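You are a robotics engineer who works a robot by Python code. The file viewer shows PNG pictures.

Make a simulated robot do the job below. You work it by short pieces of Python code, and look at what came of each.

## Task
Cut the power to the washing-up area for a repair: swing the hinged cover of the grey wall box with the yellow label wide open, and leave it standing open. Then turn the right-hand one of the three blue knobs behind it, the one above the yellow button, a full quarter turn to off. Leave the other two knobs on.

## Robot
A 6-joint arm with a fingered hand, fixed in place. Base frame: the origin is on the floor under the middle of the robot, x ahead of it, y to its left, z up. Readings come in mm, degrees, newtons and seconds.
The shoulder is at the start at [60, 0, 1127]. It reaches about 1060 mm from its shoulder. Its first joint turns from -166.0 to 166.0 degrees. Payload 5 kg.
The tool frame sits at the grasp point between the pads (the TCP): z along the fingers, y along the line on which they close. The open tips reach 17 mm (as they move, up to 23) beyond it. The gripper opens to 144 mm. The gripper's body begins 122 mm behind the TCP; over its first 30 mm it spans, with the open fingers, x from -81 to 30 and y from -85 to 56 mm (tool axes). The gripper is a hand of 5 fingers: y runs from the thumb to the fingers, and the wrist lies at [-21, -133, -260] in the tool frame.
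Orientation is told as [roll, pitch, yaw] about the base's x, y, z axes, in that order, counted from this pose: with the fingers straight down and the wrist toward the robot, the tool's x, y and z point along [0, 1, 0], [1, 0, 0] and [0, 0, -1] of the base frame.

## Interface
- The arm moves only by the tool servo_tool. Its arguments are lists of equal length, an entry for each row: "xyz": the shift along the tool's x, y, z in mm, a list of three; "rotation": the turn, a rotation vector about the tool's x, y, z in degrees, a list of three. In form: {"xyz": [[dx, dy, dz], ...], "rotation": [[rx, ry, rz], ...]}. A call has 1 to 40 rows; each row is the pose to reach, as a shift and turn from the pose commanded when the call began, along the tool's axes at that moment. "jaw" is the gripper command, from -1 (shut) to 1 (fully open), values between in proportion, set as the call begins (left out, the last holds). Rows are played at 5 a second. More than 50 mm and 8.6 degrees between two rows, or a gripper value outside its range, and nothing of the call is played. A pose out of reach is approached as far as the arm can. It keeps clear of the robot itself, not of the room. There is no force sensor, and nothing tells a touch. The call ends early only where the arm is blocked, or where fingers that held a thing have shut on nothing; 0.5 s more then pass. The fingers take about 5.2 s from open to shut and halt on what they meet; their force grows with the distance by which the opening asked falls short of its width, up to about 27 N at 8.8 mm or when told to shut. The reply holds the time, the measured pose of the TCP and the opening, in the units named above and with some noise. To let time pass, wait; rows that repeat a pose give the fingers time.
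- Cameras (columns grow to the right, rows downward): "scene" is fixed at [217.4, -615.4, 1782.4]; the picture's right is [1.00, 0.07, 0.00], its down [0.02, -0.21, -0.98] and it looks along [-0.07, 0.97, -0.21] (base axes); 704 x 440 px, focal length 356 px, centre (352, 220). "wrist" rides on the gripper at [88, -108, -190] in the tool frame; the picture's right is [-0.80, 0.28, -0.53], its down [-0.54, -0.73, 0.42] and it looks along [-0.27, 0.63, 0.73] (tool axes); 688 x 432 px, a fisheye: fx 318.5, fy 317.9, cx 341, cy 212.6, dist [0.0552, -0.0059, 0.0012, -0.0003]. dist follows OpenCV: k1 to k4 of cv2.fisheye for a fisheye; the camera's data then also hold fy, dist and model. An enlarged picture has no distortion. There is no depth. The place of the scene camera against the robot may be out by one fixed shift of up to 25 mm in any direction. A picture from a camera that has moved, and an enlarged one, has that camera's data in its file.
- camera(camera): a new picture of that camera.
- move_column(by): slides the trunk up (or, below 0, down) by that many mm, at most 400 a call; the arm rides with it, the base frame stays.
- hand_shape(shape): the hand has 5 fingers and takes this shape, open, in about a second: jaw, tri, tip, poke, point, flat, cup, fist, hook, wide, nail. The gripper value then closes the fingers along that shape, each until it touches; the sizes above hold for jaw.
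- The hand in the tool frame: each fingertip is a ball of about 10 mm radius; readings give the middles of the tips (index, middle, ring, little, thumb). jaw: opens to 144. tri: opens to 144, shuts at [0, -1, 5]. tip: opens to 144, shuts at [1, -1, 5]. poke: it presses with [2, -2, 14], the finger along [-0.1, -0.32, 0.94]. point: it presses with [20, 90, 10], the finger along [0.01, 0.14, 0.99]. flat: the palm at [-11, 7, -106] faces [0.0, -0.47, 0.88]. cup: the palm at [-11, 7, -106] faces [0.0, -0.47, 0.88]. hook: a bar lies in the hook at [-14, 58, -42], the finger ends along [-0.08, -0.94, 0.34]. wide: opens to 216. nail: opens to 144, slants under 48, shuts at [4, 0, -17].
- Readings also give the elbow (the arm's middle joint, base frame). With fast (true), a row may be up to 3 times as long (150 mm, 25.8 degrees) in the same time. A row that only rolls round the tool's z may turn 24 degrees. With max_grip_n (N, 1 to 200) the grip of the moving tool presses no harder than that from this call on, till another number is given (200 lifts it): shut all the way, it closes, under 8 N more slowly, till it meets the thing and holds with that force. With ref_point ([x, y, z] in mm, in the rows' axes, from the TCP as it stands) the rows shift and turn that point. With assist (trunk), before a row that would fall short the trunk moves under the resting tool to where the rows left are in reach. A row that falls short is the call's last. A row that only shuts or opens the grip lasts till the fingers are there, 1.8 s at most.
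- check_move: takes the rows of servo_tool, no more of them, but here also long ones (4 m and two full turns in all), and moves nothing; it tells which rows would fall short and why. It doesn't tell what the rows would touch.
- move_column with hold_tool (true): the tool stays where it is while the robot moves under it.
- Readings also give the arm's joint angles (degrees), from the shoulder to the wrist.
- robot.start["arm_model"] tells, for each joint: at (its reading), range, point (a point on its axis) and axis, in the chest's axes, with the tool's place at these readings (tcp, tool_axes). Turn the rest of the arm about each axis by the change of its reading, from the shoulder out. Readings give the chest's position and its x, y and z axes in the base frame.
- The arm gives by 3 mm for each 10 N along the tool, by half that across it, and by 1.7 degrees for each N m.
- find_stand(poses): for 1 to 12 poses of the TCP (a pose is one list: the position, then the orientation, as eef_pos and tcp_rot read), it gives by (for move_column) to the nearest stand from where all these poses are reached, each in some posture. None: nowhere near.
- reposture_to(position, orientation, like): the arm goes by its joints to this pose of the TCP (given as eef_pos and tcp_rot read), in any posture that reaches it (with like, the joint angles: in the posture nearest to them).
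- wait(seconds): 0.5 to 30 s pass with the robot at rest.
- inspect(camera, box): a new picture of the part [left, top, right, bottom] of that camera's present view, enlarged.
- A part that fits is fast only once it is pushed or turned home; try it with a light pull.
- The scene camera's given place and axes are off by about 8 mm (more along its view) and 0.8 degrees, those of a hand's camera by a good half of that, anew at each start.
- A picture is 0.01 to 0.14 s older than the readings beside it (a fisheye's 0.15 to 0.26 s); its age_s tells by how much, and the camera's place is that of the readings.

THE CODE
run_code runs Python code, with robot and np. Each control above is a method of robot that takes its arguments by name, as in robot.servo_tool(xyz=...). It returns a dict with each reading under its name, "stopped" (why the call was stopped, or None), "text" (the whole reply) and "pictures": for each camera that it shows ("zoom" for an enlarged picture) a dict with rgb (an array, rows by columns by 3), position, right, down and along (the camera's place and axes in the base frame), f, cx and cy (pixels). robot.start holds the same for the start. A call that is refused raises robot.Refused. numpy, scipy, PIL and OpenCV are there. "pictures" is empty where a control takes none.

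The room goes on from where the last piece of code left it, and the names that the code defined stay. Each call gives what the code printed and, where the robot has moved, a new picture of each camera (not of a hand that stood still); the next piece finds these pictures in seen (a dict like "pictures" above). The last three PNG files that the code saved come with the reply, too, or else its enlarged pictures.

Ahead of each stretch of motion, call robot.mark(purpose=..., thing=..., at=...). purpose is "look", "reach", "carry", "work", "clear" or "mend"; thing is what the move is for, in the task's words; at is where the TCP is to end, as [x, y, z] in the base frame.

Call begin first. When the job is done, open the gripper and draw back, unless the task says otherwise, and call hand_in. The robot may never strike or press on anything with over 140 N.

Request:
begin()

```text
The code runs in /workdir/runs/start0.
t: 0.0
eef_pos: [262.5, 352.1, 1422.9]
tcp_rot: [0.1, 0.0, 0.0]
opening: 143.6
shape: jaw
fingertips: [[8.9, 81.4, 5.2], [-15.8, 81.6, 6.4], [-39.4, 83.3, -0.3], [-60.8, 80.1, -26.3], [0.5, -83.7, 2.7]]
joint angles: [-78.1, -10.2, 0.0, 76.4, -82.5, 127.7, 20.8]
elbow: [54.6, -22.1, 1479.9]
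trunk travel left (down, up): [-536.0, 54.0]
chest position: [-0.4, 1.5, 1126.6]
chest axes: [[1.0, 0.0, 0.0001], [0.0, 1.0, -0.0011], [-0.0001, 0.0011, 1.0]]
at 0 s; pictures: scene, wrist
```

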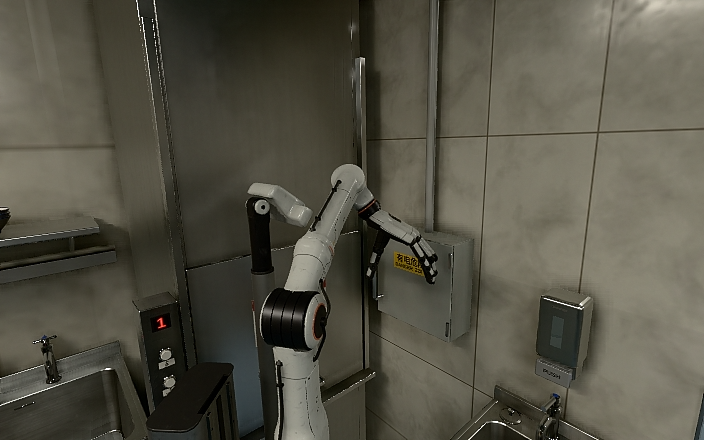

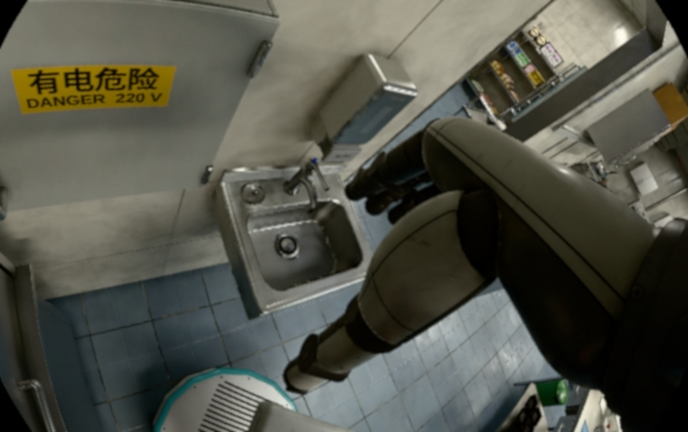

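```python
import json
s=robot.start
print({k:v for k,v in s.items() if k not in ('pictures',)})
for n,p in s['pictures'].items():
    print(n,{k:v for k,v in p.items() if k!='rgb'})
z=robot.inspect(camera='scene',box=[350,210,500,360])
print(z['text'])
print({k:v for k,v in z['pictures']['zoom'].items() if k!='rgb'})
z2=robot.inspect(camera='wrist',box=[0,0,300,300])
print({k:v for k,v in z2['pictures']['zoom'].items() if k!='rgb'})
```

```text
{'stopped': None, 'text': 't: 0.0\neef_pos: [262.5, 352.1, 1422.9]\ntcp_rot: [0.1, 0.0, 0.0]\nopening: 143.6\nshape: jaw\nfingertips: [[8.9, 81.4, 5.2], [-15.8, 81.6, 6.4], [-39.4, 83.3, -0.3], [-60.8, 80.1, -26.3], [0.5, -83.7, 2.7]]\njoint angles: [-78.1, -10.2, 0.0, 76.4, -82.5, 127.7, 20.8]\nelbow: [54.6, -22.1, 1479.9]\ntrunk travel left (down, up): [-536.0, 54.0]\nchest position: [-0.4, 1.5, 1126.6]\nchest axes: [[1.0, 0.0, 0.0001], [0.0, 1.0, -0.0011], [-0.0001, 0.0011, 1.0]]', 't': 0.0, 'eef_pos': [262.5, 352.1, 1422.9], 'tcp_rot': [0.1, 0.0, 0.0], 'opening': 143.6, 'shape': 'jaw', 'fingertips': [[8.9, 81.4, 5.2], [-15.8, 81.6, 6.4], [-39.4, 83.3, -0.3], [-60.8, 80.1, -26.3], [0.5, -83.7, 2.7]], 'joint angles': [-78.1, -10.2, 0.0, 76.4, -82.5, 127.7, 20.8], 'elbow': [54.6, -22.1, 1479.9], 'trunk travel left (down, up)': [-536.0, 54.0], 'chest position': [-0.4, 1.5, 1126.6], 'chest axes': [[1.0, 0.0, 0.0001], [0.0, 1.0, -0.0011], [-0.0001, 0.0011, 1.0]], 'arm_model': {'at': [-78.11, -10.16, 0.0, 76.38, -82.52, 127.69, 20.78], 'range': [[-164.0, 164.0], [-84.0, 118.0], [0.0, 0.0], [2.0, 147.0], [-164.0, 164.0], [-164.0, 164.0], [-172.0, 172.0]], 'point': [[60.1, -1.1, -171.4], [60.1, -1.3, 0.2], [56.3, -19.7, 104.7], [55.2, -25.1, 355.3], [76.7, 77.0, 444.2], [129.4, 326.6, 557.0], [171.5, 326.7, 501.0]], 'axis': [[-0.0001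, 0.0011, -1.0], [-0.9785, 0.206, 0.0003], [0.0, 0.0, 0.0], [-0.9785, 0.206, 0.0003], [0.1886, 0.895, 0.4043], [0.0553, 0.8106, -0.583], [0.6015, 0.0014, -0.7989]], 'slides': [False, False, False, False, False, False, False], 'tcp': [262.6, 348.4, 296.7], 'tool_axes': [[-0.0001, 1.0, 0.0017], [1.0, 0.0001, -0.0004], [-0.0004, 0.0017, -1.0]]}}
scene {'position': array([ 217.4, -615.4, 1782.4]), 'right': array([0.9972, 0.0741, 0.    ]), 'down': array([ 0.0158, -0.2126, -0.977 ]), 'along': array([-0.0724,  0.9743, -0.2131]), 'f': 356.4, 'cx': 352.0, 'cy': 220.0, 'age_s': 0.038}
wrist {'position': array([ 155.1,  438.4, 1611.7]), 'right': array([ 0.2845, -0.7964,  0.5338]), 'down': array([-0.7263, -0.5425, -0.4222]), 'along': array([ 0.6258, -0.2676, -0.7327]), 'f': 318.5, 'cx': 341.0, 'cy': 212.6, 'fy': 317.9, 'dist': array([ 0.0552, -0.0059,  0.0012, -0.0003]), 'model': 'fisheye', 'age_s': 0.187}
2.93 times; it has an f, cx and cy of its own
{'position': array([ 217.4, -615.4, 1782.4]), 'right': array([0.9972, 0.0741, 0.    ]), 'down': array([ 0.0158, -0.2126, -0.977 ]), 'along': array([-0.0724,  0.9743, -0.2131]), 'f': 1045.4, 'cx': 137.9, 'cy': 29.3, 'age_s': 0.038}
{'position': array([ 155.1,  438.4, 1611.7]), 'right': array([ 0.2845, -0.7964,  0.5338]), 'down': array([-0.7263, -0.5425, -0.4222]), 'along': array([ 0.6258, -0.2676, -0.7327]), 'f': 267.1, 'cx': 572.6, 'cy': 572.6, 'age_s': 0.187}
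at 0 s; pictures: 002_zoom.png, 003_zoom.png
```

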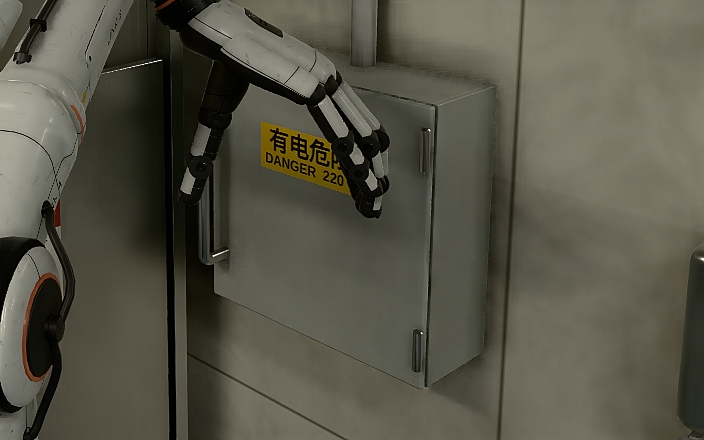

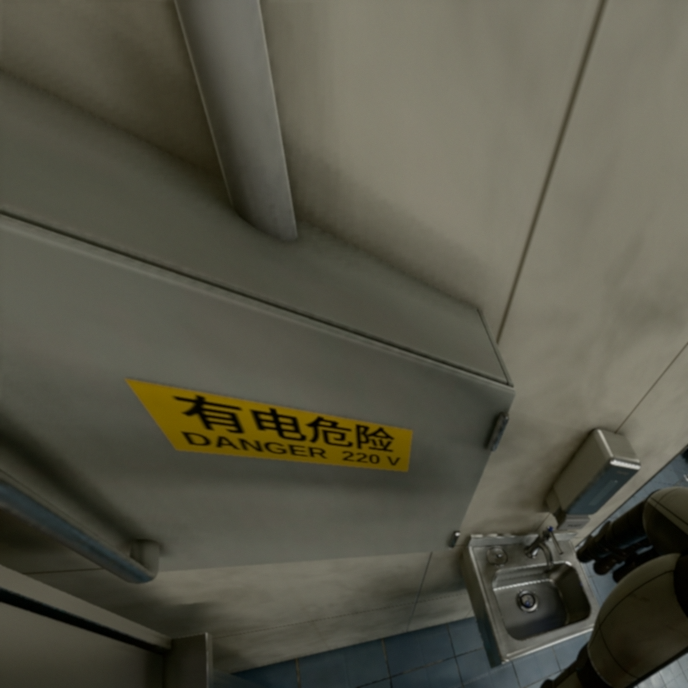

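```python
import cv2
from PIL import Image
from scipy.spatial.transform import Rotation as Rot
def ray(p,u,v):
    if p.get('model')=='fisheye':
        K=np.array([[p['f'],0,p['cx']],[0,p['fy'],p['cy']],[0,0,1.]])
        x=(u-p['cx'])/p['f']; y=(v-p['cy'])/p['fy']
        td=np.hypot(x,y); th=td; k=p['dist']
        for i in range(30):
            th=td/(1+k[0]*th**2+k[1]*th**4+k[2]*th**6+k[3]*th**8)
        d=np.array([np.sin(th)*x/td,np.sin(th)*y/td,np.cos(th)])
    else:
        d=np.array([(u-p['cx'])/p['f'],(v-p['cy'])/p['f'],1.])
    w=d[0]*np.array(p['right'])+d[1]*np.array(p['down'])+d[2]*np.array(p['along'])
    return np.array(p['position'],float),w/np.linalg.norm(w)
def proj(p,X):
    d=np.array(X,float)-p['position']
    c=np.array([d@p['right'],d@p['down'],d@p['along']])
    if p.get('model')=='fisheye':
        r=np.hypot(c[0],c[1]); th=np.arctan2(r,c[2]);k=p['dist']
        td=th*(1+k[0]*th**2+k[1]*th**4+k[2]*th**6+k[3]*th**8)
        return np.array([p['cx']+p['f']*td*c[0]/r,p['cy']+p['fy']*td*c[1]/r])
    return np.array([p['cx']+p['f']*c[0]/c[2],p['cy']+p['f']*c[1]/c[2]])
def tri(*rays):
    A=np.zeros((3,3));b=np.zeros(3)
    for o,d in rays:
        M=np.eye(3)-np.outer(d,d);A+=M;b+=M@o
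    X=np.linalg.solve(A,b)
    return X,[float(np.linalg.norm(np.cross(X-o,d))) for o,d in rays]
def zoom(cam,box):
    return robot.inspect(camera=cam,box=box)['pictures']['zoom']
def show(p,name,gain=1.0,scale=1):
    im=p['rgb'] if isinstance(p,dict) else p
    im=(255*np.clip((im/255.)*gain,0,1)**0.8).astype(np.uint8)
    if scale!=1: im=cv2.resize(im,None,fx=scale,fy=scale,interpolation=cv2.INTER_CUBIC)
    Image.fromarray(im).save(name)
S0=z['pictures']['zoom'];W0=z2['pictures']['zoom']
Sa=zoom('scene',[360,250,420,320]);show(Sa,'a.png',1.6)
Wa=zoom('wrist',[0,100,120,260]);show(Wa,'b.png',1.6)
Wb=zoom('wrist',[150,0,330,210]);show(Wb,'c.png',1.6)
for n,a,b in [('TR',(437,105),(514,387)),('BR',(425,389),(451,551)),('hingeT',(426,151),(498,431)),('hingeB',(417,350),(455,539)),('labelTL',(261,122),(126,378)),('labelBL',(261,166),(176,450)),('handle low',(207,260),(145,573)),('backTR',(496,86),(479,308))]:
    print(n,tri(ray(S0,*a),ray(W0,*b)))
```

```text
TR (array([ 464.99479587,  520.90975764, 1451.91111834]), [1.4932983316626403, 1.4932983316628006])
BR (array([ 464.2635852 ,  514.94496239, 1103.69749142]), [8.433736987029901, 8.433736987029977])
hingeT (array([ 455.4266212 ,  516.58916201, 1400.36559563]), [0.6862475133372825, 0.6862475133371417])
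hingeB (array([ 455.58073849,  514.83943068, 1155.5950812 ]), [4.493433728749755, 4.4934337287494515])
labelTL (array([ 280.21030255,  705.5864103 , 1371.1339381 ]), [0.9911054987568385, 0.9911054987566921])
labelBL (array([ 279.79672536,  703.45183842, 1310.28108346]), [2.9985376245332773, 2.9985376245334043])
handle low (array([ 207.85804097,  721.36729681, 1166.71229442]), [5.315532981785844, 5.3155329817858625])
backTR (array([ 553.34483295,  613.89635879, 1451.3658277 ]), [0.008644487562838496, 0.008644487562643285])
at 0 s; pictures: a.png, b.png, c.png
```

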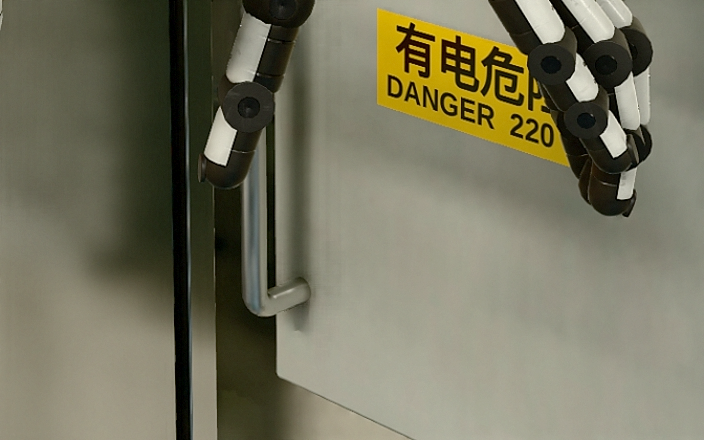

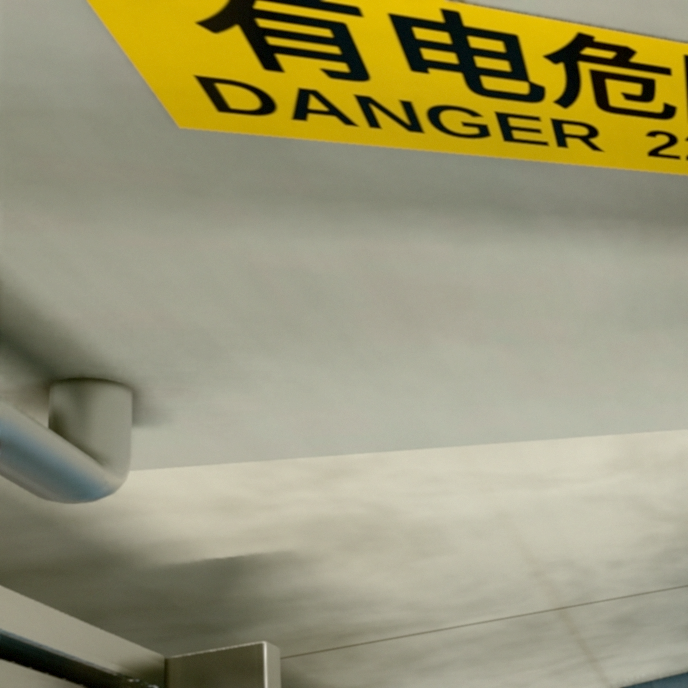

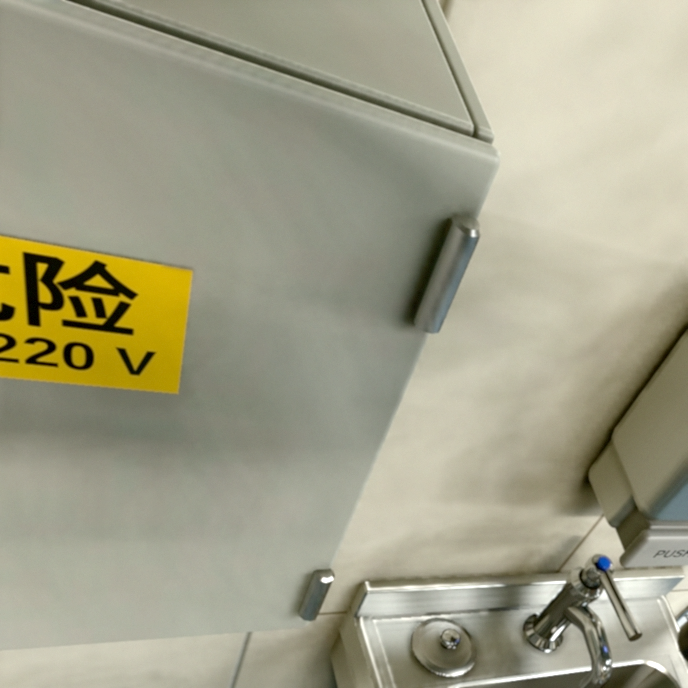

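```python
Sb=zoom('scene',[300,330,420,420]);show(Sb,'a.png',1.8)
Wc=zoom('wrist',[0,230,140,430]);show(Wc,'b.png',1.8)
Sc=zoom('scene',[130,140,480,440]);show(Sc,'c.png',1.5,2)
def onplane(r,P,n):
    o,d=r;return o+d*((np.array(P)-o)@n)/(d@n)
n0=np.array([-.707,-.707,0])
print(onplane(ray(Sa,277,375),[280,704.5,1300],n0),onplane(ray(Sa,301,290),[280,704.5,1300],n0),onplane(ray(Wa,90,395),[280,704.5,1300],n0))
print(tri(ray(Sa,301,290),ray(Wa,90,395)))
print(tri(ray(Sa,257,304),ray(Wa,88,478)))
```

```text
[ 224.13853912  760.36146088 1100.76800292] [ 238.68381532  745.81618468 1168.33118545] [ 228.08794733  756.41205267 1150.45304983]
(array([ 232.26635287,  747.05776894, 1166.15639676]), [6.6115957969431465, 6.611595796943204])
(array([ 205.51884515,  719.23761665, 1168.88328067]), [4.979183676999984, 4.979183677000051])
at 0 s; pictures: a.png, b.png, c.png
```

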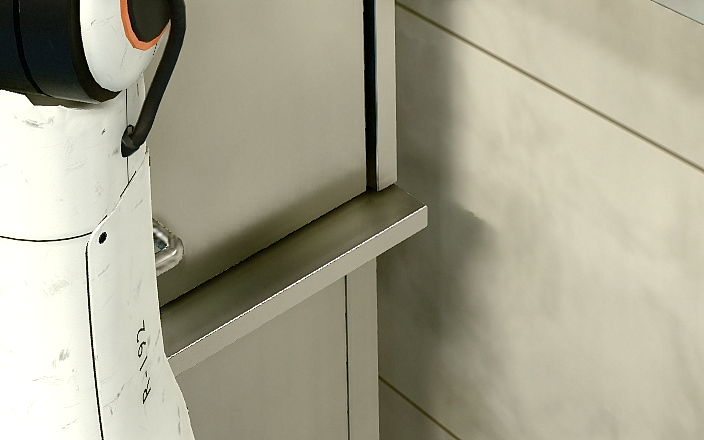

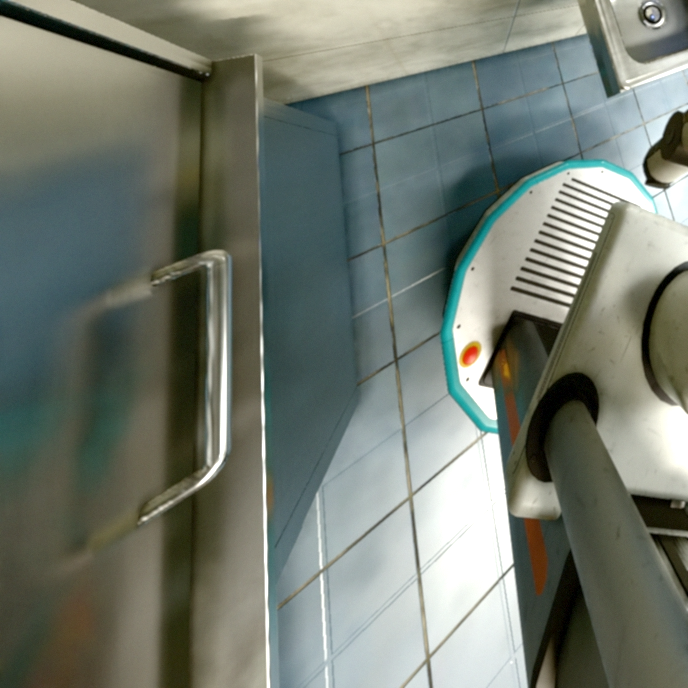

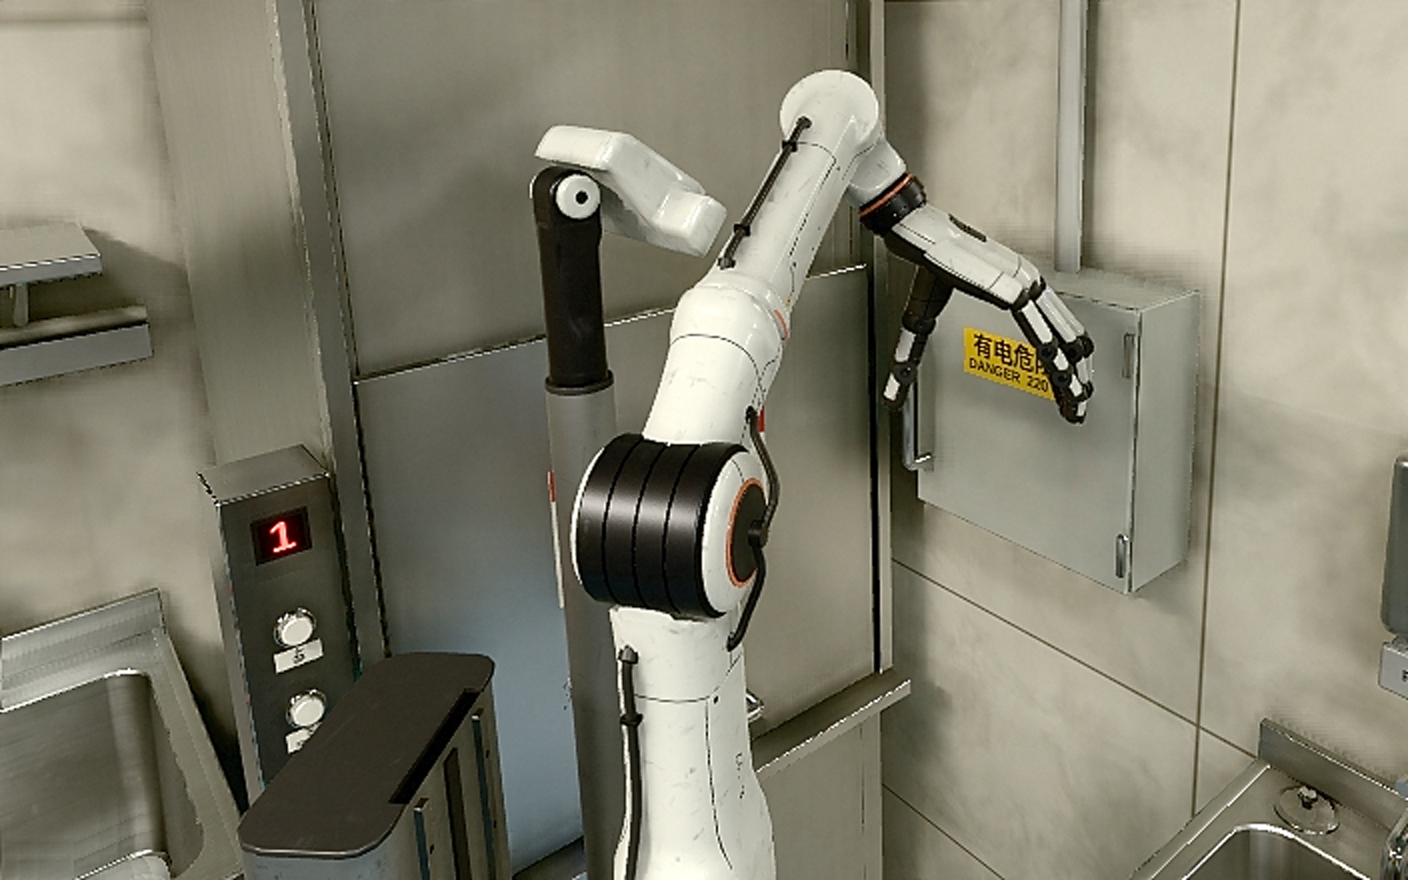

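```python
print('ledge',tri(ray(Sb,427,206),ray(Wc,258,56)))
print('frame',tri(ray(Sb,380,189),ray(Wc,211,73)),tri(ray(Sb,396,182),ray(Wc,213,62)))
for z_ in (800,):
  pass
L=tri(ray(Sb,427,206),ray(Wc,258,56))[0]
up=np.array([0,0,1.])
print([onplane(ray(Wc,*q),L,up) for q in [(258,56),(262,400),(268,680),(200,100),(195,600)]])
print([onplane(ray(Sb,*q),L,up) for q in [(427,206),(170,358),(365,193),(162,307)]])
# top edge of box
print([onplane(ray(W0,*q),[0,0,1451],up) for q in [(514,388),(250,303),(0,219),(479,308),(0,68)]])
print([onplane(ray(S0,*q),[0,0,1451],up) for q in [(437,105),(355,88),(496,86),(380,63)]])
print([onplane(ray(S0,*q),[0,0,1103],up) for q in [(425,389),(215,292),(484,350)]])
print([onplane(ray(Wc,*q),[0,0,0],up) for q in [(368,88),(428,680),(290,104),(580,37)]])
```

```text
ledge (array([204.91465699, 814.72082023, 766.75207771]), [11.960364797472302, 11.96036479747232])
frame (array([161.82792876, 834.74797773, 768.90865835]), [10.839128049059347, 10.839128049059287]) (array([175.80715314, 845.7454236 , 769.19650472]), [11.537837920223227, 11.5378379202232])
[array([192.95801955, 813.8127852 , 766.75207771]), array([-134.78238175,  488.30103855,  766.75207771]), array([-312.13730577,  309.55495718,  766.75207771]), array([117.05791554, 814.27958878, 766.75207771]), array([-268.46746594,  420.6990219 ,  766.75207771])]
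[array([216.8357762 , 816.38479849, 766.75207771]), array([ 10.0394094 , 603.95605939, 766.75207771]), array([158.77713428, 831.4280325 , 766.75207771]), array([ -6.04962089, 663.42776842, 766.75207771])]
[array([ 461.90244861,  519.62895287, 1451.        ]), array([ 326.61463489,  648.19095005, 1451.        ]), array([ 274.26253798,  701.48194461, 1451.        ]), array([ 554.23068693,  614.28641694, 1451.        ]), array([ 361.73967413,  805.31316545, 1451.        ])]
[array([ 467.31408075,  528.90348407, 1451.        ]), array([ 385.07603974,  593.83825656, 1451.        ]), array([ 553.72694417,  615.28646969, 1451.        ]), array([ 432.89146205,  718.63684414, 1451.        ])]
[array([ 473.31893145,  524.42585235, 1103.        ]), array([ 224.97835117,  756.90634321, 1103.        ]), array([ 565.28893885,  621.48677844, 1103.        ])]
[array([2.61917457e+02, 8.63062473e+02, 2.27373675e-13]), array([-740.14075616, -136.69665811,    0.        ]), array([146.69457511, 989.70714661,   0.        ]), array([773.67466651, 354.21561314,   0.        ])]
at 0 s; pictures: none, as the robot has not moved
```

```python
from scipy.optimize import least_squares
np.set_printoptions(precision=1,suppress=True,linewidth=160)
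AM=robot.start['arm_model']
R0=np.array([[0,1,0],[1,0,0],[0,0,-1.]]).T
def rpy2R(r): return Rot.from_euler('xyz',r,degrees=True).as_matrix()@R0
def R2rpy(R): return Rot.from_matrix(R@R0.T).as_euler('xyz',degrees=True)
act=[0,1,3,4,5,6]
def fk(q,chest):
    Rm=np.eye(3);t=np.zeros(3);pts=[]
    for i in range(7):
        p=np.array(AM['point'][i]);pts.append(Rm@p+t+chest)
        ax=np.array(AM['axis'][i])
        if i==2: continue
        r=Rot.from_rotvec(ax/np.linalg.norm(ax)*np.radians(q[i]-AM['at'][i])).as_matrix()
        t=t+Rm@(p-r@p);Rm=Rm@r
    return Rm@np.array(AM['tcp'])+t+chest,Rm@np.array(AM['tool_axes']).T,np.array(pts)
def ik(P,R,q0,chest):
    def f(x):
        q=np.zeros(7);q[act]=x
        p,r,_=fk(q,chest)
        return np.r_[p-P,300*Rot.from_matrix(r@R.T).as_rotvec()]
    s=least_squares(f,np.array(q0)[act],method='lm')
    q=np.zeros(7);q[act]=s.x
    return q,np.linalg.norm(s.fun)
H=np.array([456,517,0.]);A=np.array([-1,1,0])/2**.5;B=np.array([-1,-1,0])/2**.5
def W(a,b,z): return H+a*A+b*B+z*up
def toW(P): P=np.array(P)-H;return np.array([P@A,P@B,P[...,2]]).T
def Rhand(head,pitch=0,roll=0):
    # x up, z at heading; pitch>0 down; roll about z
    Rb=np.array([[0,0,1],[0,-1,0],[1,0,0.]]).T
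    return Rot.from_euler('z',head,degrees=True).as_matrix()@Rot.from_euler('y',pitch,degrees=True).as_matrix()@Rb@Rot.from_euler('z',roll,degrees=True).as_matrix()
def interp(P0,Ra,P1,Rb,n):
    rv=Rot.from_matrix(Ra.T@Rb).as_rotvec()
    return [(P0+(P1-P0)*s,Ra@Rot.from_rotvec(rv*s).as_matrix()) for s in np.arange(1,n+1)/n]
def handle(th,z,a=320,b=33):
    c,s_=np.cos(np.radians(th)),np.sin(np.radians(th))
    return W(a*c-b*s_,a*s_+b*c,z)
q0=np.array(robot.start['joint angles']);ch0=np.array(robot.start['chest position'])
P0=np.array(robot.start['eef_pos']);Rs=rpy2R(robot.start['tcp_rot'])
print(fk(q0,ch0)[0], Rhand(72))
for col,pitch,zg in [(0,0,1320),(0,20,1320),(-200,0,1320),(-200,20,1320)]:
    print('col',col,'pitch',pitch)
    ch=ch0+[0,0,col];q=q0
    for i,(P,R) in enumerate(interp(P0,Rs,handle(0,zg),Rhand(72,pitch),12)):
        q,e=ik(P,R,q,ch)
        if i%3==2: print(' ',q,round(e),toW(fk(q,ch)[2][5]))
    for th in range(0,131,5):
        q,e=ik(handle(th,zg),Rhand(max(72,45+th-60),pitch),q,ch)
        if th%15==0: print(th,q,round(e),fk(q,ch)[2][3],fk(q,ch)[2][5])
```

```text
[ 262.1  349.7 1423.4] [[ 0.   1.   0.3]
 [ 0.  -0.3  1. ]
 [ 1.   0.   0. ]]
col 0 pitch 0
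  [-83.9 -14.2   0.   89.3 -69.5  98.9  62.2] 0 [ 126.3  382.9 1622.8]
  [-89.8 -13.9   0.  102.2 -74.1  75.  104.8] 0 [ 169.5  389.1 1531.2]
  [-94.4  -4.1   0.  108.6 -98.1  65.5 152.8] 0 [ 233.8  371.9 1418.6]
  [ -96.7   16.2    0.   101.7 -125.8   77.   189.3] 0 [ 320.7  325.4 1298.7]
0 [ -96.7   16.2    0.   101.7 -125.8   77.   189.3] 0 [  43.7  135.2 1455.7] [  -0.9  513.7 1298.7]
15 [-103.3    6.9    0.   113.7 -126.    84.8  187.9] 0 [  41.    78.9 1473.4] [ -44.9  442.2 1298.7]
30 [-109.6   -3.9    0.   125.9 -125.6   91.9  185.6] 0 [  54.7   14.  1482.4] [ -68.9  361.7 1298.7]
45 [-115.3  -16.7    0.   137.9 -125.    98.   181.5] 0 [  87.2  -58.5 1476.8] [ -71.3  277.7 1298.7]
60 [-119.7  -33.     0.   149.2 -124.4  102.8  174.2] 0 [ 138.8 -139.  1444.7] [ -51.8  196.  1298.7]
75 [-120.4  -54.5    0.   159.1 -123.4  103.3  162.3] 0 [ 194.  -228.9 1363.8] [ -11.9  122.1 1298.7]
90 [ -93.3  -84.9    0.   166.1 -101.7   65.4  151.5] 0 [  79.8 -348.2 1196.9] [  56.9   50.5 1298.7]
105 [ 15.7 -56.    0.  159.6  71.6  82.1 -38.1] 0 [-201.5   73.5 1357.2] [ 191.3  -36.9 1298.6]
120 [ 17.  -18.6   0.  139.3  60.2 103.4 -63.2] 0 [ -12.9   22.  1474.6] [ 343.6  -86.5 1298.6]
col 0 pitch 20
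  [-83.7 -10.2   0.   84.1 -71.9 105.8  55.3] 0 [ 138.5  365.8 1633.9]
  [-89.   -7.9   0.   91.8 -71.5  86.4  88.9] 0 [ 187.8  362.4 1565.4]
  [-93.3  -0.5   0.   95.8 -82.   73.3 124.1] 0 [ 249.3  347.7 1481.9]
  [ -96.4   13.3    0.    92.5 -100.    71.1  157.3] 0 [ 324.5  317.9 1389. ]
0 [ -96.4   13.3    0.    92.5 -100.    71.1  157.3] 0 [  46.5  118.5 1462.2] [   1.7  521.7 1389. ]
15 [-102.8    3.3    0.   104.7 -102.2   78.1  158.5] 0 [  46.6   57.6 1477.8] [ -42.3  450.1 1389. ]
30 [-108.8   -8.     0.   116.7 -103.5   85.1  157.8] 0 [  63.2  -10.3 1482.6] [ -66.3  369.7 1389. ]
45 [-114.2  -21.     0.   128.  -104.5   91.9  154.5] 0 [  96.9  -82.8 1470.9] [ -68.7  285.7 1389. ]
60 [-118.1  -36.4    0.   138.2 -105.5   98.4  147.6] 0 [ 143.7 -157.3 1434.7] [ -49.2  204.  1389. ]
75 [-117.9  -54.2    0.   146.4 -105.8  101.6  136.7] 0 [ 183.5 -233.4 1365.1] [  -9.3  130.1 1389. ]
90 [-90.7 -75.    0.  151.7 -83.2  72.1 122.2] 0 [  63.9 -331.4 1256. ] [  59.1   58.7 1389. ]
105 [ 12.2 -57.1   0.  147.4  51.1  76.1 -26.3] 0 [-209.9   58.4 1351.8] [ 191.3  -28.5 1388.9]
120 [ 15.6 -24.8   0.  130.8  48.7  93.3 -53.7] 0 [ -48.9   30.1 1464.4] [ 341.5  -78.4 1388.9]
col -200 pitch 0
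  [ -84.    19.5    0.    11.8 -110.1  154.9   -2.4] 4 [ 124.7  386.  1618.5]
  [ -89.8   50.1    0.   -35.4 -111.9  148.7    8.5] 0 [ 169.5  389.1 1531.2]
  [-94.4  69.7   0.  -53.7 -96.2 120.   46.6] 0 [ 233.7  371.9 1418.6]
  [-96.7  85.    0.  -56.4 -92.   91.9  88.2] 0 [ 320.6  325.4 1298.7]
0 [-96.7  85.    0.  -56.4 -92.   91.9  88.2] 0 [ 18.  353.6 919.3] [  -0.8  513.6 1298.7]
15 [-103.3   88.3    0.   -68.8 -100.1   99.8   77.4] 0 [-22.  345.5 898.7] [ -44.9  442.1 1298.7]
30 [-109.6   90.1    0.   -80.4 -108.3  105.9   65.7] 0 [-58.8 333.5 887.6] [ -68.9  361.6 1298.7]
45 [-115.2   89.8    0.   -90.9 -115.7  109.8   53.5] 0 [-91.2 320.3 889.2] [ -71.2  277.7 1298.7]
60 [-119.6   86.8    0.   -99.7 -120.9  111.2   40.9] 0 [-116.   309.1  907.6] [ -51.8  196.  1298.7]
75 [-120.4   80.6    0.  -106.4 -122.6  112.4   27.5] 0 [-119.9  306.8  946.4] [ -11.8  122.1 1298.7]
90 [ -93.2   70.     0.  -110.3 -120.4  145.7   -3.2] 0 [  40.2  345.4 1011.2] [  56.9   50.5 1298.6]
105 [-164.4   39.7    0.  -106.6 -122.8   83.5    0.5] 0 [-187.1   68.9 1173.9] [ 191.3  -36.9 1298.6]
120 [-163.1   12.4    0.   -92.1 -122.9  102.6  -21.7] 0 [ -49.3   33.  1264. ] [ 343.6  -86.5 1298.6]
col -200 pitch 20
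  [ -84.3   20.3    0.    11.8 -116.6  160.5   -9.9] 19 [ 131.5  380.4 1614.3]
  [ -89.    38.8    0.   -13.2 -111.5  150.8    9.3] 0 [ 187.7  362.4 1565.4]
  [ -93.3   56.2    0.   -31.9 -101.5  131.6   37.3] 0 [ 249.3  347.7 1481.9]
  [-96.3  68.8   0.  -37.3 -94.6 109.9  69.9] 0 [ 324.4  317.9 1389. ]
0 [-96.3  68.8   0.  -37.3 -94.6 109.9  69.9] 0 [  21.7  342.  1018.6] [   1.8  521.6 1389. ]
15 [-102.8   73.2    0.   -52.  -106.7  120.8   56.2] 0 [-17.6 341.4 992.2] [ -42.2  450.1 1389. ]
30 [-108.8   75.4    0.   -64.6 -119.4  129.2   41.9] 0 [-53.9 333.5 978.6] [ -66.3  369.6 1389. ]
45 [-114.2   75.4    0.   -75.3 -130.8  134.3   27.8] 0 [-84.5 321.4 978.7] [ -68.6  285.6 1389. ]
60 [-118.1   72.8    0.   -84.  -138.8  135.6   15.2] 0 [-104.8  308.5  994.2] [ -49.2  203.9 1389. ]
75 [-117.9   67.6    0.   -90.3 -142.3  135.8    3. ] 0 [-100.3  302.3 1025.7] [  -9.3  130.1 1389. ]
90 [ -95.1   59.7    0.   -94.1 -163.1  180.   -46.7] 4 [  30.5  323.8 1072.1] [  54.3   60.1 1387.9]
105 [-168.    34.1    0.   -91.  -270.7  267.1 -124.7] 0 [-165.9   48.  1197.9] [ 191.2  -28.5 1388.9]
120 [-164.5   10.3    0.   -77.8 -253.5  252.3 -134.1] 0 [ -38.3   27.  1267.9] [ 341.4  -78.4 1388.9]
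at 0 s; pictures: none, as the robot has not moved
```

```python
ch=ch0
for pitch,zg,h0,h1 in [(0,1300,60,110),(20,1300,60,110)]:
    print('pitch',pitch)
    q=q0
    for i,(P,R) in enumerate(interp(P0,Rs,handle(0,zg,b=120),Rhand(h0,pitch,180),24)):
        q,e=ik(P,R,q,ch)
        if i%3==2: print(' ',q,round(e),toW(fk(q,ch)[2][5]),R[:,2])
    for th in range(0,121,5):
        q,e=ik(handle(th,zg),Rhand(h0+(h1-h0)*min(1,th/70),pitch,180),q,ch)
        if th%15==0: print(th,q,round(e),fk(q,ch)[2][3],fk(q,ch)[2][5])
rng=np.random.default_rng(0)
lim=np.array(AM['range'])
def allik(P,R,ch,n=12):
    out=[]
    for k in range(n):
        q=np.array([-70,0,0,100,rng.uniform(-160,160),rng.uniform(-160,160),rng.uniform(-170,170)])
        q,e=ik(P,R,q,ch);q=(q+180)%360-180
        if e<1 and q[3]>0 and -164<q[0]<30 and not any(np.abs(q-o).max()<1 for o in out): out.append(q)
    return sorted(out,key=lambda q:q[5])
for roll in range(-180,180,30):
    print(roll,allik(W(85,-50,1310),Rhand(45,0,roll),ch0,8))
```

```text
pitch 0
  [-89.4 -12.4   0.   86.5 -87.1 113.7  27.5] 0 [ 156.4  398.5 1631.3] [ 0.2 -0.  -1. ]
  [-97.3 -14.4   0.   97.1 -92.8 100.8  32.3] 0 [ 192.5  431.  1571. ] [ 0.5 -0.  -0.9]
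  [-101.9  -16.2    0.   107.5  -99.4   87.4   36.6] 0 [ 207.6  454.8 1507.7] [ 0.7  0.1 -0.7]
  [-103.   -17.6    0.   117.1 -107.9   73.    41.5] 0 [ 204.3  465.1 1447. ] [ 0.8  0.2 -0.6]
  [-100.5  -18.2    0.   125.  -120.7   57.6   49.1] 0 [ 187.5  458.5 1394.4] [ 0.8  0.4 -0.4]
  [ -94.6  -17.1    0.   129.9 -143.2   43.2   63.5] 0 [ 163.6  434.  1354.2] [ 0.8  0.6 -0.2]
  [ -86.6  -13.5    0.   130.4 -181.4   35.7   87.7] 0 [ 140.   392.5 1329.5] [ 0.7  0.7 -0.1]
  [ -79.1   -7.3    0.   125.8 -224.    38.6  109.6] 0 [ 123.8  336.9 1321.3] [ 0.5  0.9 -0. ]
0 [ -72.8    4.4    0.   113.2 -234.9   41.8  117.2] 0 [  79.3   63.  1476.6] [ 191.7  427.9 1321.3]
15 [ -68.3   -5.2    0.   123.7 -254.5   55.1  124.8] 0 [  62.3    6.3 1482.7] [ 202.3  358.7 1321.3]
30 [ -59.4  -13.2    0.   131.3 -274.9   74.2  127.3] 0 [  38.1  -36.8 1480.1] [ 231.4  290.7 1321.3]
45 [ -46.2  -16.8    0.   134.4 -297.9  100.8  121.1] 0 [  15.   -46.8 1476.8] [ 279.   228.9 1321.3]
60 [ -32.1  -13.6    0.   131.7 -328.1  133.7  101.3] 0 [  21.3  -24.3 1479.8] [ 343.4  178.2 1321.3]
75 [ -21.    -8.1    0.   126.5 -379.1  180.    56.3] 9 [  49.4   -4.1 1482.6] [ 403.8  131.9 1322. ]
90 [ -13.    -5.8    0.   124.1 -384.3  180.    53.1] 60 [  63.1    0.6 1482.7] [ 432.9   86.1 1322.2]
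105 [  -6.2    1.     0.   117.2 -388.6  180.    50. ] 96 [ 104.8    4.7 1479.8] [ 482.7   45.7 1320.6]
120 [  -1.9    9.4    0.   106.7 -389.5  180.    50.5] 118 [ 156.3    3.  1469.4] [ 541.6   15.7 1323.4]
pitch 20
  [-87.2 -12.8   0.   85.5 -82.1 111.6  25.5] 0 [ 142.5  393.9 1640.1] [ 0.2 -0.  -1. ]
  [-93.4 -15.5   0.   94.8 -82.9  96.1  27.9] 0 [ 168.1  420.9 1592.9] [ 0.4  0.  -0.9]
  [-96.8 -17.9   0.  103.7 -83.9  79.6  28.8] 0 [ 177.3  439.1 1545.3] [ 0.5  0.1 -0.8]
  [-97.1 -19.9   0.  111.4 -85.1  61.4  28.9] 0 [ 173.2  444.6 1501. ] [ 0.7  0.2 -0.7]
  [-94.4 -20.6   0.  117.3 -86.6  41.1  28.4] 0 [ 160.6  434.7 1463.1] [ 0.7  0.4 -0.6]
  [-89.2 -19.2   0.  120.2 -90.6  19.2  29.5] 0 [ 145.2  408.8 1434.4] [ 0.7  0.5 -0.5]
  [-83.2 -15.    0.  119.2 -55.2  -3.4 -10.1] 0 [ 133.1  367.9 1416.3] [ 0.6  0.7 -0.4]
  [-78.   -8.    0.  113.8 -87.4 -23.   15.7] 0 [ 129.8  314.7 1409.1] [ 0.5  0.8 -0.3]
0 [-72.2   4.    0.  101.  -88.1 -29.6  18.3] 0 [  79.2   60.6 1477. ] [ 203.2  447.8 1409.1]
15 [-68.5  -5.7   0.  111.5 -84.1 -45.7  18.6] 0 [  61.     3.2 1482.7] [ 209.8  380.4 1409.1]
30 [-60.8 -13.9   0.  119.2 -81.  -66.8  22.4] 0 [  36.9  -41.1 1479.6] [ 234.8  313.4 1409.1]
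45 [-49.1 -18.2   0.  122.9 -75.5 -93.6  28.3] 0 [  11.7  -55.6 1475. ] [ 278.1  251.9 1409.1]
60 [ -35.8  -16.5    0.   121.5  -65.8 -125.2   37.4] 0 [   8.5  -37.1 1477. ] [ 338.2  200.6 1409.1]
75 [ -23.8  -11.4    0.   117.   -46.5 -160.5   56.1] 0 [  30.7  -13.  1481.3] [ 401.8  151.  1409. ]
90 [ -14.8   -8.4    0.   114.7  -33.1 -180.    69.2] 34 [  46.9   -3.6 1482.5] [ 438.3  100.1 1405.2]
105 [  -8.1   -1.8    0.   108.6  -37.6 -180.    64.1] 69 [  87.6    3.8 1481.6] [ 487.6   60.5 1400. ]
120 [  -3.8    7.1    0.    98.7  -39.3 -180.    62.2] 90 [ 142.3    5.3 1473. ] [ 546.8   31.8 1398.7]
-180 [array([-49.9,   2.2,   0. , 114.3, -42.4, -47.3, -30.7]), array([-49.8,   2.2,   0. , 114.3, 112.9,  47.3, 124.6])]
-150 [array([-50.8,   7.3,   0. , 119. , -11.2, -70.1, -20.5]), array([-50.8,   7.3,   0. , 119. , 130.1,  70.1, 120.8])]
-120 [array([-56.1,  13.6,   0. , 120.4,  18.3, -90.4,  -2.1]), array([-56. ,  13.6,   0. , 120.4, 144.8,  90.4, 124.5])]
-90 [array([ -63.9,   18.8,    0. ,  118. ,   47.3, -103.3,   19.4]), array([-63.9,  18.8,   0. , 118.1, 162.7, 103.3, 134.9])]
-60 [array([ -71.6,   21.5,    0. ,  112.8,   72.1, -105.3,   37.3]), array([ -71.6,   21.5,    0. ,  112.8, -174.4,  105.4,  150.7])]
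-30 [array([-77.3,  21.3,   0. , 106. ,  91.4, -98.9,  48.7]), array([ -77.3,   21.3,    0. ,  106. , -149.3,   99. ,  168. ])]
0 [array([-79.9,  18.9,   0. ,  99.5, 107. , -88.2,  55.4]), array([ -79.9,   18.9,    0. ,   99.5, -124.7,   88.2, -176.3])]
30 [array([-79.2,  14.7,   0. ,  95. , 121.2, -74.8,  59.4]), array([ -79.3,   14.7,    0. ,   95. , -100.6,   74.8, -162.5])]
60 [array([-75.4,   9.4,   0. ,  93.7, 135.9, -58.6,  60.4]), array([ -75.4,    9.4,    0. ,   93.7,  -75.5,   58.6, -151. ])]
90 [array([-68.8,   4.2,   0. ,  95.9, 155.5, -39.9,  54.9]), array([ -68.8,    4.3,    0. ,   95.9,  -45.1,   40. , -145.7])]
120 [array([ -60.7,    0.6,    0. ,  101.1, -161.8,  -23.5,   27.7]), array([ -60.7,    0.6,    0. ,  101. ,    6.3,   23.6, -164.2])]
150 [array([-53.6,  -0.3,   0. , 107.8, -87.1, -27.1, -21.5]), array([-53.5,  -0.3,   0. , 107.8,  79.2,  27.1, 144.8])]
at 0 s; pictures: none, as the robot has not moved
```

```python
def softmin(a,b,k=10): return -k*np.log(np.exp(-a/k)+np.exp(-b/k))
for pitch,zg,col,qs in [(35,1330,0,None),(30,1330,-100,None),(0,1280,0,[-96,16,0,101,107,-77,55])]:
    print('pitch',pitch,col)
    ch=ch0+[0,0,col]
    q=q0
    for i,(P,R) in enumerate(interp(P0+[0,0,col],Rs,handle(0,zg),Rhand(72,pitch),12)):
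        q,e=ik(P,R,q,ch)
    if qs: q=np.array(qs,float)
    for th in np.arange(0,121,2.5):
        hd=softmin(72+th,140,5)
        q,e=ik(handle(th,zg),Rhand(hd,pitch),q,ch)
        if th%10==0: print(th,round(hd),q,round(e),fk(q,ch)[2][3],fk(q,ch)[2][5])
SC=robot.start['pictures']['scene'];WR=robot.start['pictures']['wrist']
def planar(r1,r2):
    (o1,d1),(o2,d2)=r1,r2
    t=np.linalg.solve(np.c_[d1[:2],-d2[:2]],(o2-o1)[:2]);return o1+t[0]*d1,o2+t[1]*d2
print('mast',planar(ray(SC,259,208),ray(Wc,570,435)))
```

```text
pitch 35 0
0.0 72 [-95.2  16.3   0.   78.3 -84.4  78.5 127.6] 0 [  47.3  136.4 1455.4] [   9.9  546.8 1461.8]
10.0 82 [-95.9   3.3   0.   94.4 -80.5  66.6 129.9] 0 [  53.6   59.2 1477.8] [  11.5  468.9 1461.8]
20.0 92 [-94.8  -9.1   0.  107.5 -74.7  54.7 127.6] 0 [  61.2  -17.8 1482.3] [  26.6  392.4 1461.8]
30.0 102 [-90.9 -21.3   0.  118.  -62.6  42.2 117.5] 0 [  61.2  -92.3 1470.5] [  54.8  319.8 1461.8]
40.0 112 [-82.1 -32.3   0.  125.7 -33.6  31.1  88.3] 0 [  38.2 -154.8 1446.5] [  95.1  253.1 1461.8]
50.0 122 [-66.1 -40.    0.  130.1  14.9  34.9  31.2] 0 [ -20.3 -180.7 1422.7] [ 145.9  194.4 1461.8]
60.0 131 [-45.3 -41.6   0.  130.9  36.8  58.5 -11.7] 0 [ -85.1 -146.4 1417. ] [ 203.1  144.7 1461.8]
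70.0 137 [-27.3 -38.6   0.  129.3  37.3  82.7 -36.5] 0 [-109.1  -87.3 1427.7] [ 255.8  101.1 1461.8]
80.0 140 [-13.9 -34.2   0.  126.8  32.3  99.4 -52.5] 0 [-101.7  -40.  1441.5] [ 297.9   58.7 1461.8]
90.0 140 [ -4.2 -28.    0.  122.8  26.8 110.3 -64.3] 0 [ -71.3   -9.7 1457.6] [ 339.8   20.2 1461.8]
100.0 140 [  1.9 -20.1   0.  117.1  22.6 116.8 -72.4] 0 [ -25.3    2.7 1472.4] [ 386.4  -11.1 1461.7]
110.0 140 [  5.1 -11.5   0.  109.6  20.  120.1 -76.9] 0 [  27.6    2.7 1481.3] [ 437.7  -34.  1461.7]
120.0 140 [  6.3  -2.6   0.  100.8  18.9 121.5 -78.4] 0 [  82.9   -2.7 1482. ] [ 492.   -47.7 1461.7]
pitch 30 -100
0.0 72 [-95.7  16.2   0.   67.3 -85.8  82.8 120. ] 0 [  46.3  135.5 1355.7] [   6.6  536.7 1441.7]
10.0 82 [-96.2   2.4   0.   84.3 -79.8  70.6 122.4] 0 [  53.9   53.4 1378.7] [  10.   458.3 1441.7]
20.0 92 [-94.9 -10.2   0.   97.4 -71.5  58.7 119.4] 0 [  61.8  -24.5 1381.9] [  27.   381.8 1441.7]
30.0 102 [-90.5 -22.    0.  107.4 -56.6  46.9 108. ] 0 [  60.6  -96.4 1369.4] [  57.   309.4 1441.7]
40.0 112 [-80.8 -32.1   0.  114.3 -26.7  38.1  79.3] 0 [  35.1 -152.8 1347.2] [  99.1  243.2 1441.7]
50.0 122 [-63.7 -38.4   0.  117.9  14.5  44.2  31.3] 0 [ -24.1 -169.8 1328.1] [ 151.5  185.4 1441.7]
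60.0 131 [-42.3 -39.    0.  118.2  34.5  68.   -6.9] 0 [ -82.5 -129.6 1326.2] [ 210.1  136.7 1441.6]
70.0 137 [-24.8 -35.6   0.  116.4  35.6  92.2 -30.5] 0 [ -98.4  -73.1 1337.2] [ 263.6   94.  1441.6]
80.0 140 [-11.9 -31.2   0.  113.8  31.  109.4 -46.2] 0 [ -87.1  -31.1 1349.5] [ 306.    51.8 1441.6]
90.0 140 [ -2.7 -25.3   0.  109.8  25.3 121.1 -58.1] 0 [ -56.3   -5.6 1363.3] [ 347.9   13.4 1441.6]
100.0 140 [  3.  -17.9   0.  104.1  20.6 128.5 -66.5] 0 [ -11.7    3.6 1375.5] [ 394.6  -18.  1441.6]
110.0 140 [  6.   -9.5   0.   96.6  17.7 132.5 -71.3] 0 [  40.2    1.9 1382.2] [ 445.8  -40.9 1441.6]
120.0 140 [  7.   -0.5   0.   87.4  16.4 134.3 -72.7] 0 [  95.6   -4.6 1380.9] [ 500.2  -54.5 1441.6]
pitch 0 0
0.0 72 [-96.7  18.9   0.  104.1  96.  -78.6  58.6] 0 [  42.   150.5 1449. ] [  -0.8  513.6 1258.7]
10.0 82 [-96.9   7.6   0.  119.2  84.6 -71.   63. ] 0 [  49.4   84.5 1472.4] [   6.7  434.3 1258.7]
20.0 92 [-95.1  -4.2   0.  132.6  70.4 -62.2  67.6] 0 [  58.6   12.8 1482.5] [  27.9  357.6 1258.7]
30.0 102 [-89.5 -16.6   0.  144.1  50.3 -50.9  74.9] 0 [  59.2  -64.  1476.9] [  62.1  285.6 1258.7]
40.0 112 [-77.6 -28.8   0.  152.8  14.9 -39.5  96.3] 0 [  30.6 -132.9 1455.6] [ 108.1  220.8 1258.7]
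50.0 122 [-57.6 -36.1   0.  157.  -32.9 -46.8 139.7] 0 [ -35.1 -149.7 1435.4] [ 164.2  164.8 1258.7]
60.0 131 [-35.5 -33.9   0.  155.8 -51.1 -75.1 164.9] 0 [ -74.5  -95.9 1442.1] [ 225.9  118.5 1258.7]
70.0 137 [-19.3 -26.8   0.  151.5 -54.4 -99.4 175.5] 0 [ -58.   -41.4 1460.1] [ 281.4   77.6 1258.7]
80.0 140 [  -7.8  -20.2    0.   146.9  -54.8 -115.   181.4] 0 [ -24.8  -11.7 1472.3] [ 324.4   36.1 1258.7]
90.0 140 [   0.4  -12.9    0.   140.9  -54.4 -125.1  185.2] 0 [  18.9    0.1 1480.4] [ 366.4   -2.2 1258.7]
100.0 140 [   5.4   -4.9    0.   133.2  -53.7 -131.5  188.2] 0 [  68.6   -1.  1482.6] [ 413.1  -33.5 1258.7]
110.0 140 [   7.9    3.3    0.   124.3  -52.6 -135.3  191.1] 0 [ 118.5   -8.3 1477.7] [ 464.3  -56.4 1258.7]
120.0 140 [   8.7   11.4    0.   114.3  -51.2 -137.2  194.3] 0 [ 166.5  -16.4 1465.9] [ 518.7  -70.1 1258.7]
mast (array([ -49.7,  155.9, 1637.9]), array([-49.7, 155.9, 975.1]))
at 0 s; pictures: none, as the robot has not moved
```

```python
cmdP,cmdR=P0.copy(),Rs.copy()
def rows(poses):
    return dict(xyz=[(cmdR.T@(P-cmdP)).tolist() for P,R in poses],rotation=[Rot.from_matrix(cmdR.T@R).as_rotvec(degrees=True).tolist() for P,R in poses])
def check(poses):
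    r=robot.check_move(**rows(poses));print(r['text']);return r
for pitch,zg,h0 in [(30,1335,74),(25,1340,74)]:
    Rg=Rhand(h0,pitch);Pg=handle(0,zg);Ppre=Pg-90*Rg[:,2]
    path=interp(P0,Rs,Ppre,Rg,12)+[(Pg,Rg)]+[(handle(th,zg),Rhand(softmin(h0+th,148,5),pitch)) for th in range(5,121,5)]
    check(path)
    q=q0
    for i,(P,R) in enumerate(path):
        q,e=ik(P,R,q,ch0)
        if i%2==0: print(i,q,round(e),fk(q,ch0)[2][5],toW(fk(q,ch0)[2][5]))
Sh=zoom('scene',[235,155,385,275]);show(Sh,'a.png',1.2)
```

```text
would fall short: row 1, 2, 3, 4, 5, 6, 7, 8, 9, 10, 11, 12, 13, 14, 15, 16, 17, 18, 19, 20, 21, 22, 23, 24 (row 1: the arm would meet the robot's body; short by 24.0 mm and 5.0 degrees; another posture of the arm reaches the last pose; with assist the robot looks for a place from which the rows are in reach)
fingertips at the last pose, as now bent (base frame): [[440.0, 271.0, 1340.0], [451.0, 265.0, 1318.0], [466.0, 257.0, 1301.0], [492.0, 237.0, 1295.0], [359.0, 128.0, 1334.0]]
0 [-80.  -10.1   0.   77.6 -79.2 122.4  30.3] 0 [ 118.9  335.2 1675.2] [ 109.8  366.9 1675.2]
2 [-83.8 -10.4   0.   81.2 -74.4 111.9  48.8] 0 [  97.4  346.9 1654.2] [ 133.3  373.9 1654.2]
4 [-87.6 -10.1   0.   85.  -72.4 101.7  67.1] 0 [  74.7  361.8 1626.8] [ 159.9  379.3 1626.8]
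6 [-91.3  -8.8   0.   88.6 -73.3  92.5  85.6] 0 [  51.3  381.2 1593.7] [ 190.1  382.2 1593.7]
8 [-94.6  -6.    0.   91.3 -77.2  84.8 104.3] 0 [  27.5  406.  1555.7] [ 224.5  381.5 1555.7]
10 [-97.3  -1.5   0.   92.5 -83.8  79.6 123. ] 0 [   3.5  436.9 1513.8] [ 263.3  376.6 1513.8]
12 [-95.   13.4   0.   84.2 -87.3  72.3 136.6] 0 [  13.1  529.8 1446.7] [ 322.2  304.1 1446.7]
14 [-95.3   0.8   0.   99.4 -84.1  60.3 138.8] 0 [  17.6  452.7 1446.7] [ 264.5  355.4 1446.7]
16 [-93.7 -11.5   0.  111.8 -78.2  47.7 136.5] 0 [  35.5  377.6 1446.7] [ 198.8  396.  1446.7]
18 [-88.8 -23.4   0.  121.7 -63.9  33.7 124.8] 0 [  66.1  306.7 1446.7] [ 127.   424.5 1446.7]
20 [-78.6 -33.9   0.  128.8 -21.4  22.6  82.2] 0 [ 108.5  242.1 1446.7] [  51.4  440.1 1446.7]
22 [-61.3 -40.4   0.  132.4  33.4  34.9  14.7] 0 [ 161.4  186.  1446.7] [ -25.8  442.4 1446.7]
24 [-40.7 -40.    0.  132.1  45.   64.  -21.5] 0 [ 222.2  139.5 1446.6] [-101.6  432.2 1446.6]
26 [-24.4 -34.    0.  128.8  40.1  90.6 -45.1] 0 [ 284.5  101.7 1446.6] [-172.4  414.9 1446.6]
28 [-13.3 -27.2   0.  124.4  31.5 108.5 -61.5] 0 [ 336.8   65.3 1446.6] [-235.1  403.6 1446.6]
30 [ -5.1 -20.6   0.  119.6  24.  119.7 -72.8] 0 [ 381.8   28.8 1446.6] [-292.8  397.7 1446.6]
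32 [  0.3 -13.    0.  113.1  18.3 126.7 -80.5] 0 [ 428.9   -2.3 1446.6] [-348.1  386.4 1446.6]
34 [  3.4  -4.6   0.  105.   14.6 131.  -85. ] 0 [ 480.2  -25.2 1446.6] [-400.5  366.3 1446.6]
36 [  4.7   4.3   0.   95.3  12.7 133.5 -86.6] 0 [ 534.6  -38.8 1446.6] [-448.6  337.5 1446.6]
would fall short: row 1, 2, 3, 4, 5, 6, 7, 8, 9, 10, 11, 12, 13, 14, 15, 16, 17, 18, 19, 20, 21, 22, 23, 24 (row 1: the arm would meet the robot's body; short by 24.0 mm and 5.0 degrees; another posture of the arm reaches the last pose; with assist the robot looks for a place from which the rows are in reach)
fingertips at the last pose, as now bent (base frame): [[441.0, 270.0, 1346.0], [450.0, 266.0, 1323.0], [463.0, 259.0, 1305.0], [489.0, 239.0, 1296.0], [359.0, 128.0, 1339.0]]
0 [-80.  -10.5   0.   78.1 -78.7 121.8  30.9] 0 [ 118.6  333.  1674.6] [ 108.5  368.7 1674.6]
2 [-83.9 -11.6   0.   82.7 -73.6 110.1  50.7] 0 [  96.3  340.6 1651.4] [ 129.7  379.1 1651.4]
4 [-87.9 -12.    0.   87.7 -71.8  98.9  70.3] 0 [  72.9  352.3 1620.7] [ 154.4  387.4 1620.7]
6 [-91.7 -11.1   0.   92.3 -73.5  88.9  90.3] 0 [  48.8  369.4 1583.4] [ 183.5  392.3 1583.4]
8 [-95.1  -8.4   0.   95.9 -78.8  81.1 110.8] 0 [  24.4  393.1 1540.5] [ 217.5  392.8 1540.5]
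10 [-98.   -3.6   0.   97.6 -87.4  76.4 131.5] 0 [   0.2  424.3 1493.4] [ 256.8  387.9 1493.4]
12 [-95.4  12.2   0.   88.  -92.3  70.  145.4] 0 [  10.7  521.3 1430.7] [ 317.9  311.8 1430.7]
14 [-95.5  -0.3   0.  102.8 -90.1  58.  148.6] 0 [  16.7  443.9 1430.7] [ 259.   362.3 1430.7]
16 [-93.7 -12.7   0.  115.1 -85.4  44.8 147.8] 0 [  36.1  368.8 1430.7] [ 192.1  401.8 1430.7]
18 [-88.4 -24.7   0.  124.9 -72.2  29.1 138. ] 0 [  68.2  298.1 1430.7] [ 119.4  429.  1430.7]
20 [-77.4 -35.2   0.  131.8 -16.7  15.7  83.8] 0 [ 112.1  234.1 1430.7] [  43.1  443.2 1430.7]
22 [-59.2 -41.2   0.  135.   46.1  33.8   5.7] 0 [ 166.3  178.6 1430.6] [ -34.4  444.1 1430.6]
24 [-38.3 -40.    0.  134.4  51.1  66.  -25.5] 0 [ 228.3  133.1 1430.6] [-110.4  432.4 1430.6]
26 [-22.6 -33.2   0.  130.5  43.4  93.2 -47.1] 0 [ 291.5   96.3 1430.6] [-181.2  413.8 1430.6]
28 [-12.  -26.    0.  125.8  33.5 111.3 -62.7] 0 [ 344.2   60.5 1430.6] [-243.8  401.9 1430.6]
30 [ -4.2 -19.2   0.  120.7  25.2 122.6 -73.7] 0 [ 389.2   24.  1430.6] [-301.4  395.8 1430.6]
32 [  1.  -11.5   0.  114.   19.  129.8 -81.3] 0 [ 436.4   -7.  1430.6] [-356.7  384.4 1430.6]
34 [  4.   -3.1   0.  105.7  15.  134.3 -85.6] 0 [ 487.7  -29.8 1430.6] [-409.1  364.3 1430.6]
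36 [  5.1   5.8   0.   95.8  13.  137.  -87.1] 0 [ 542.1  -43.5 1430.6] [-457.2  335.5 1430.6]
at 0 s; pictures: scene, wrist, a.png
```

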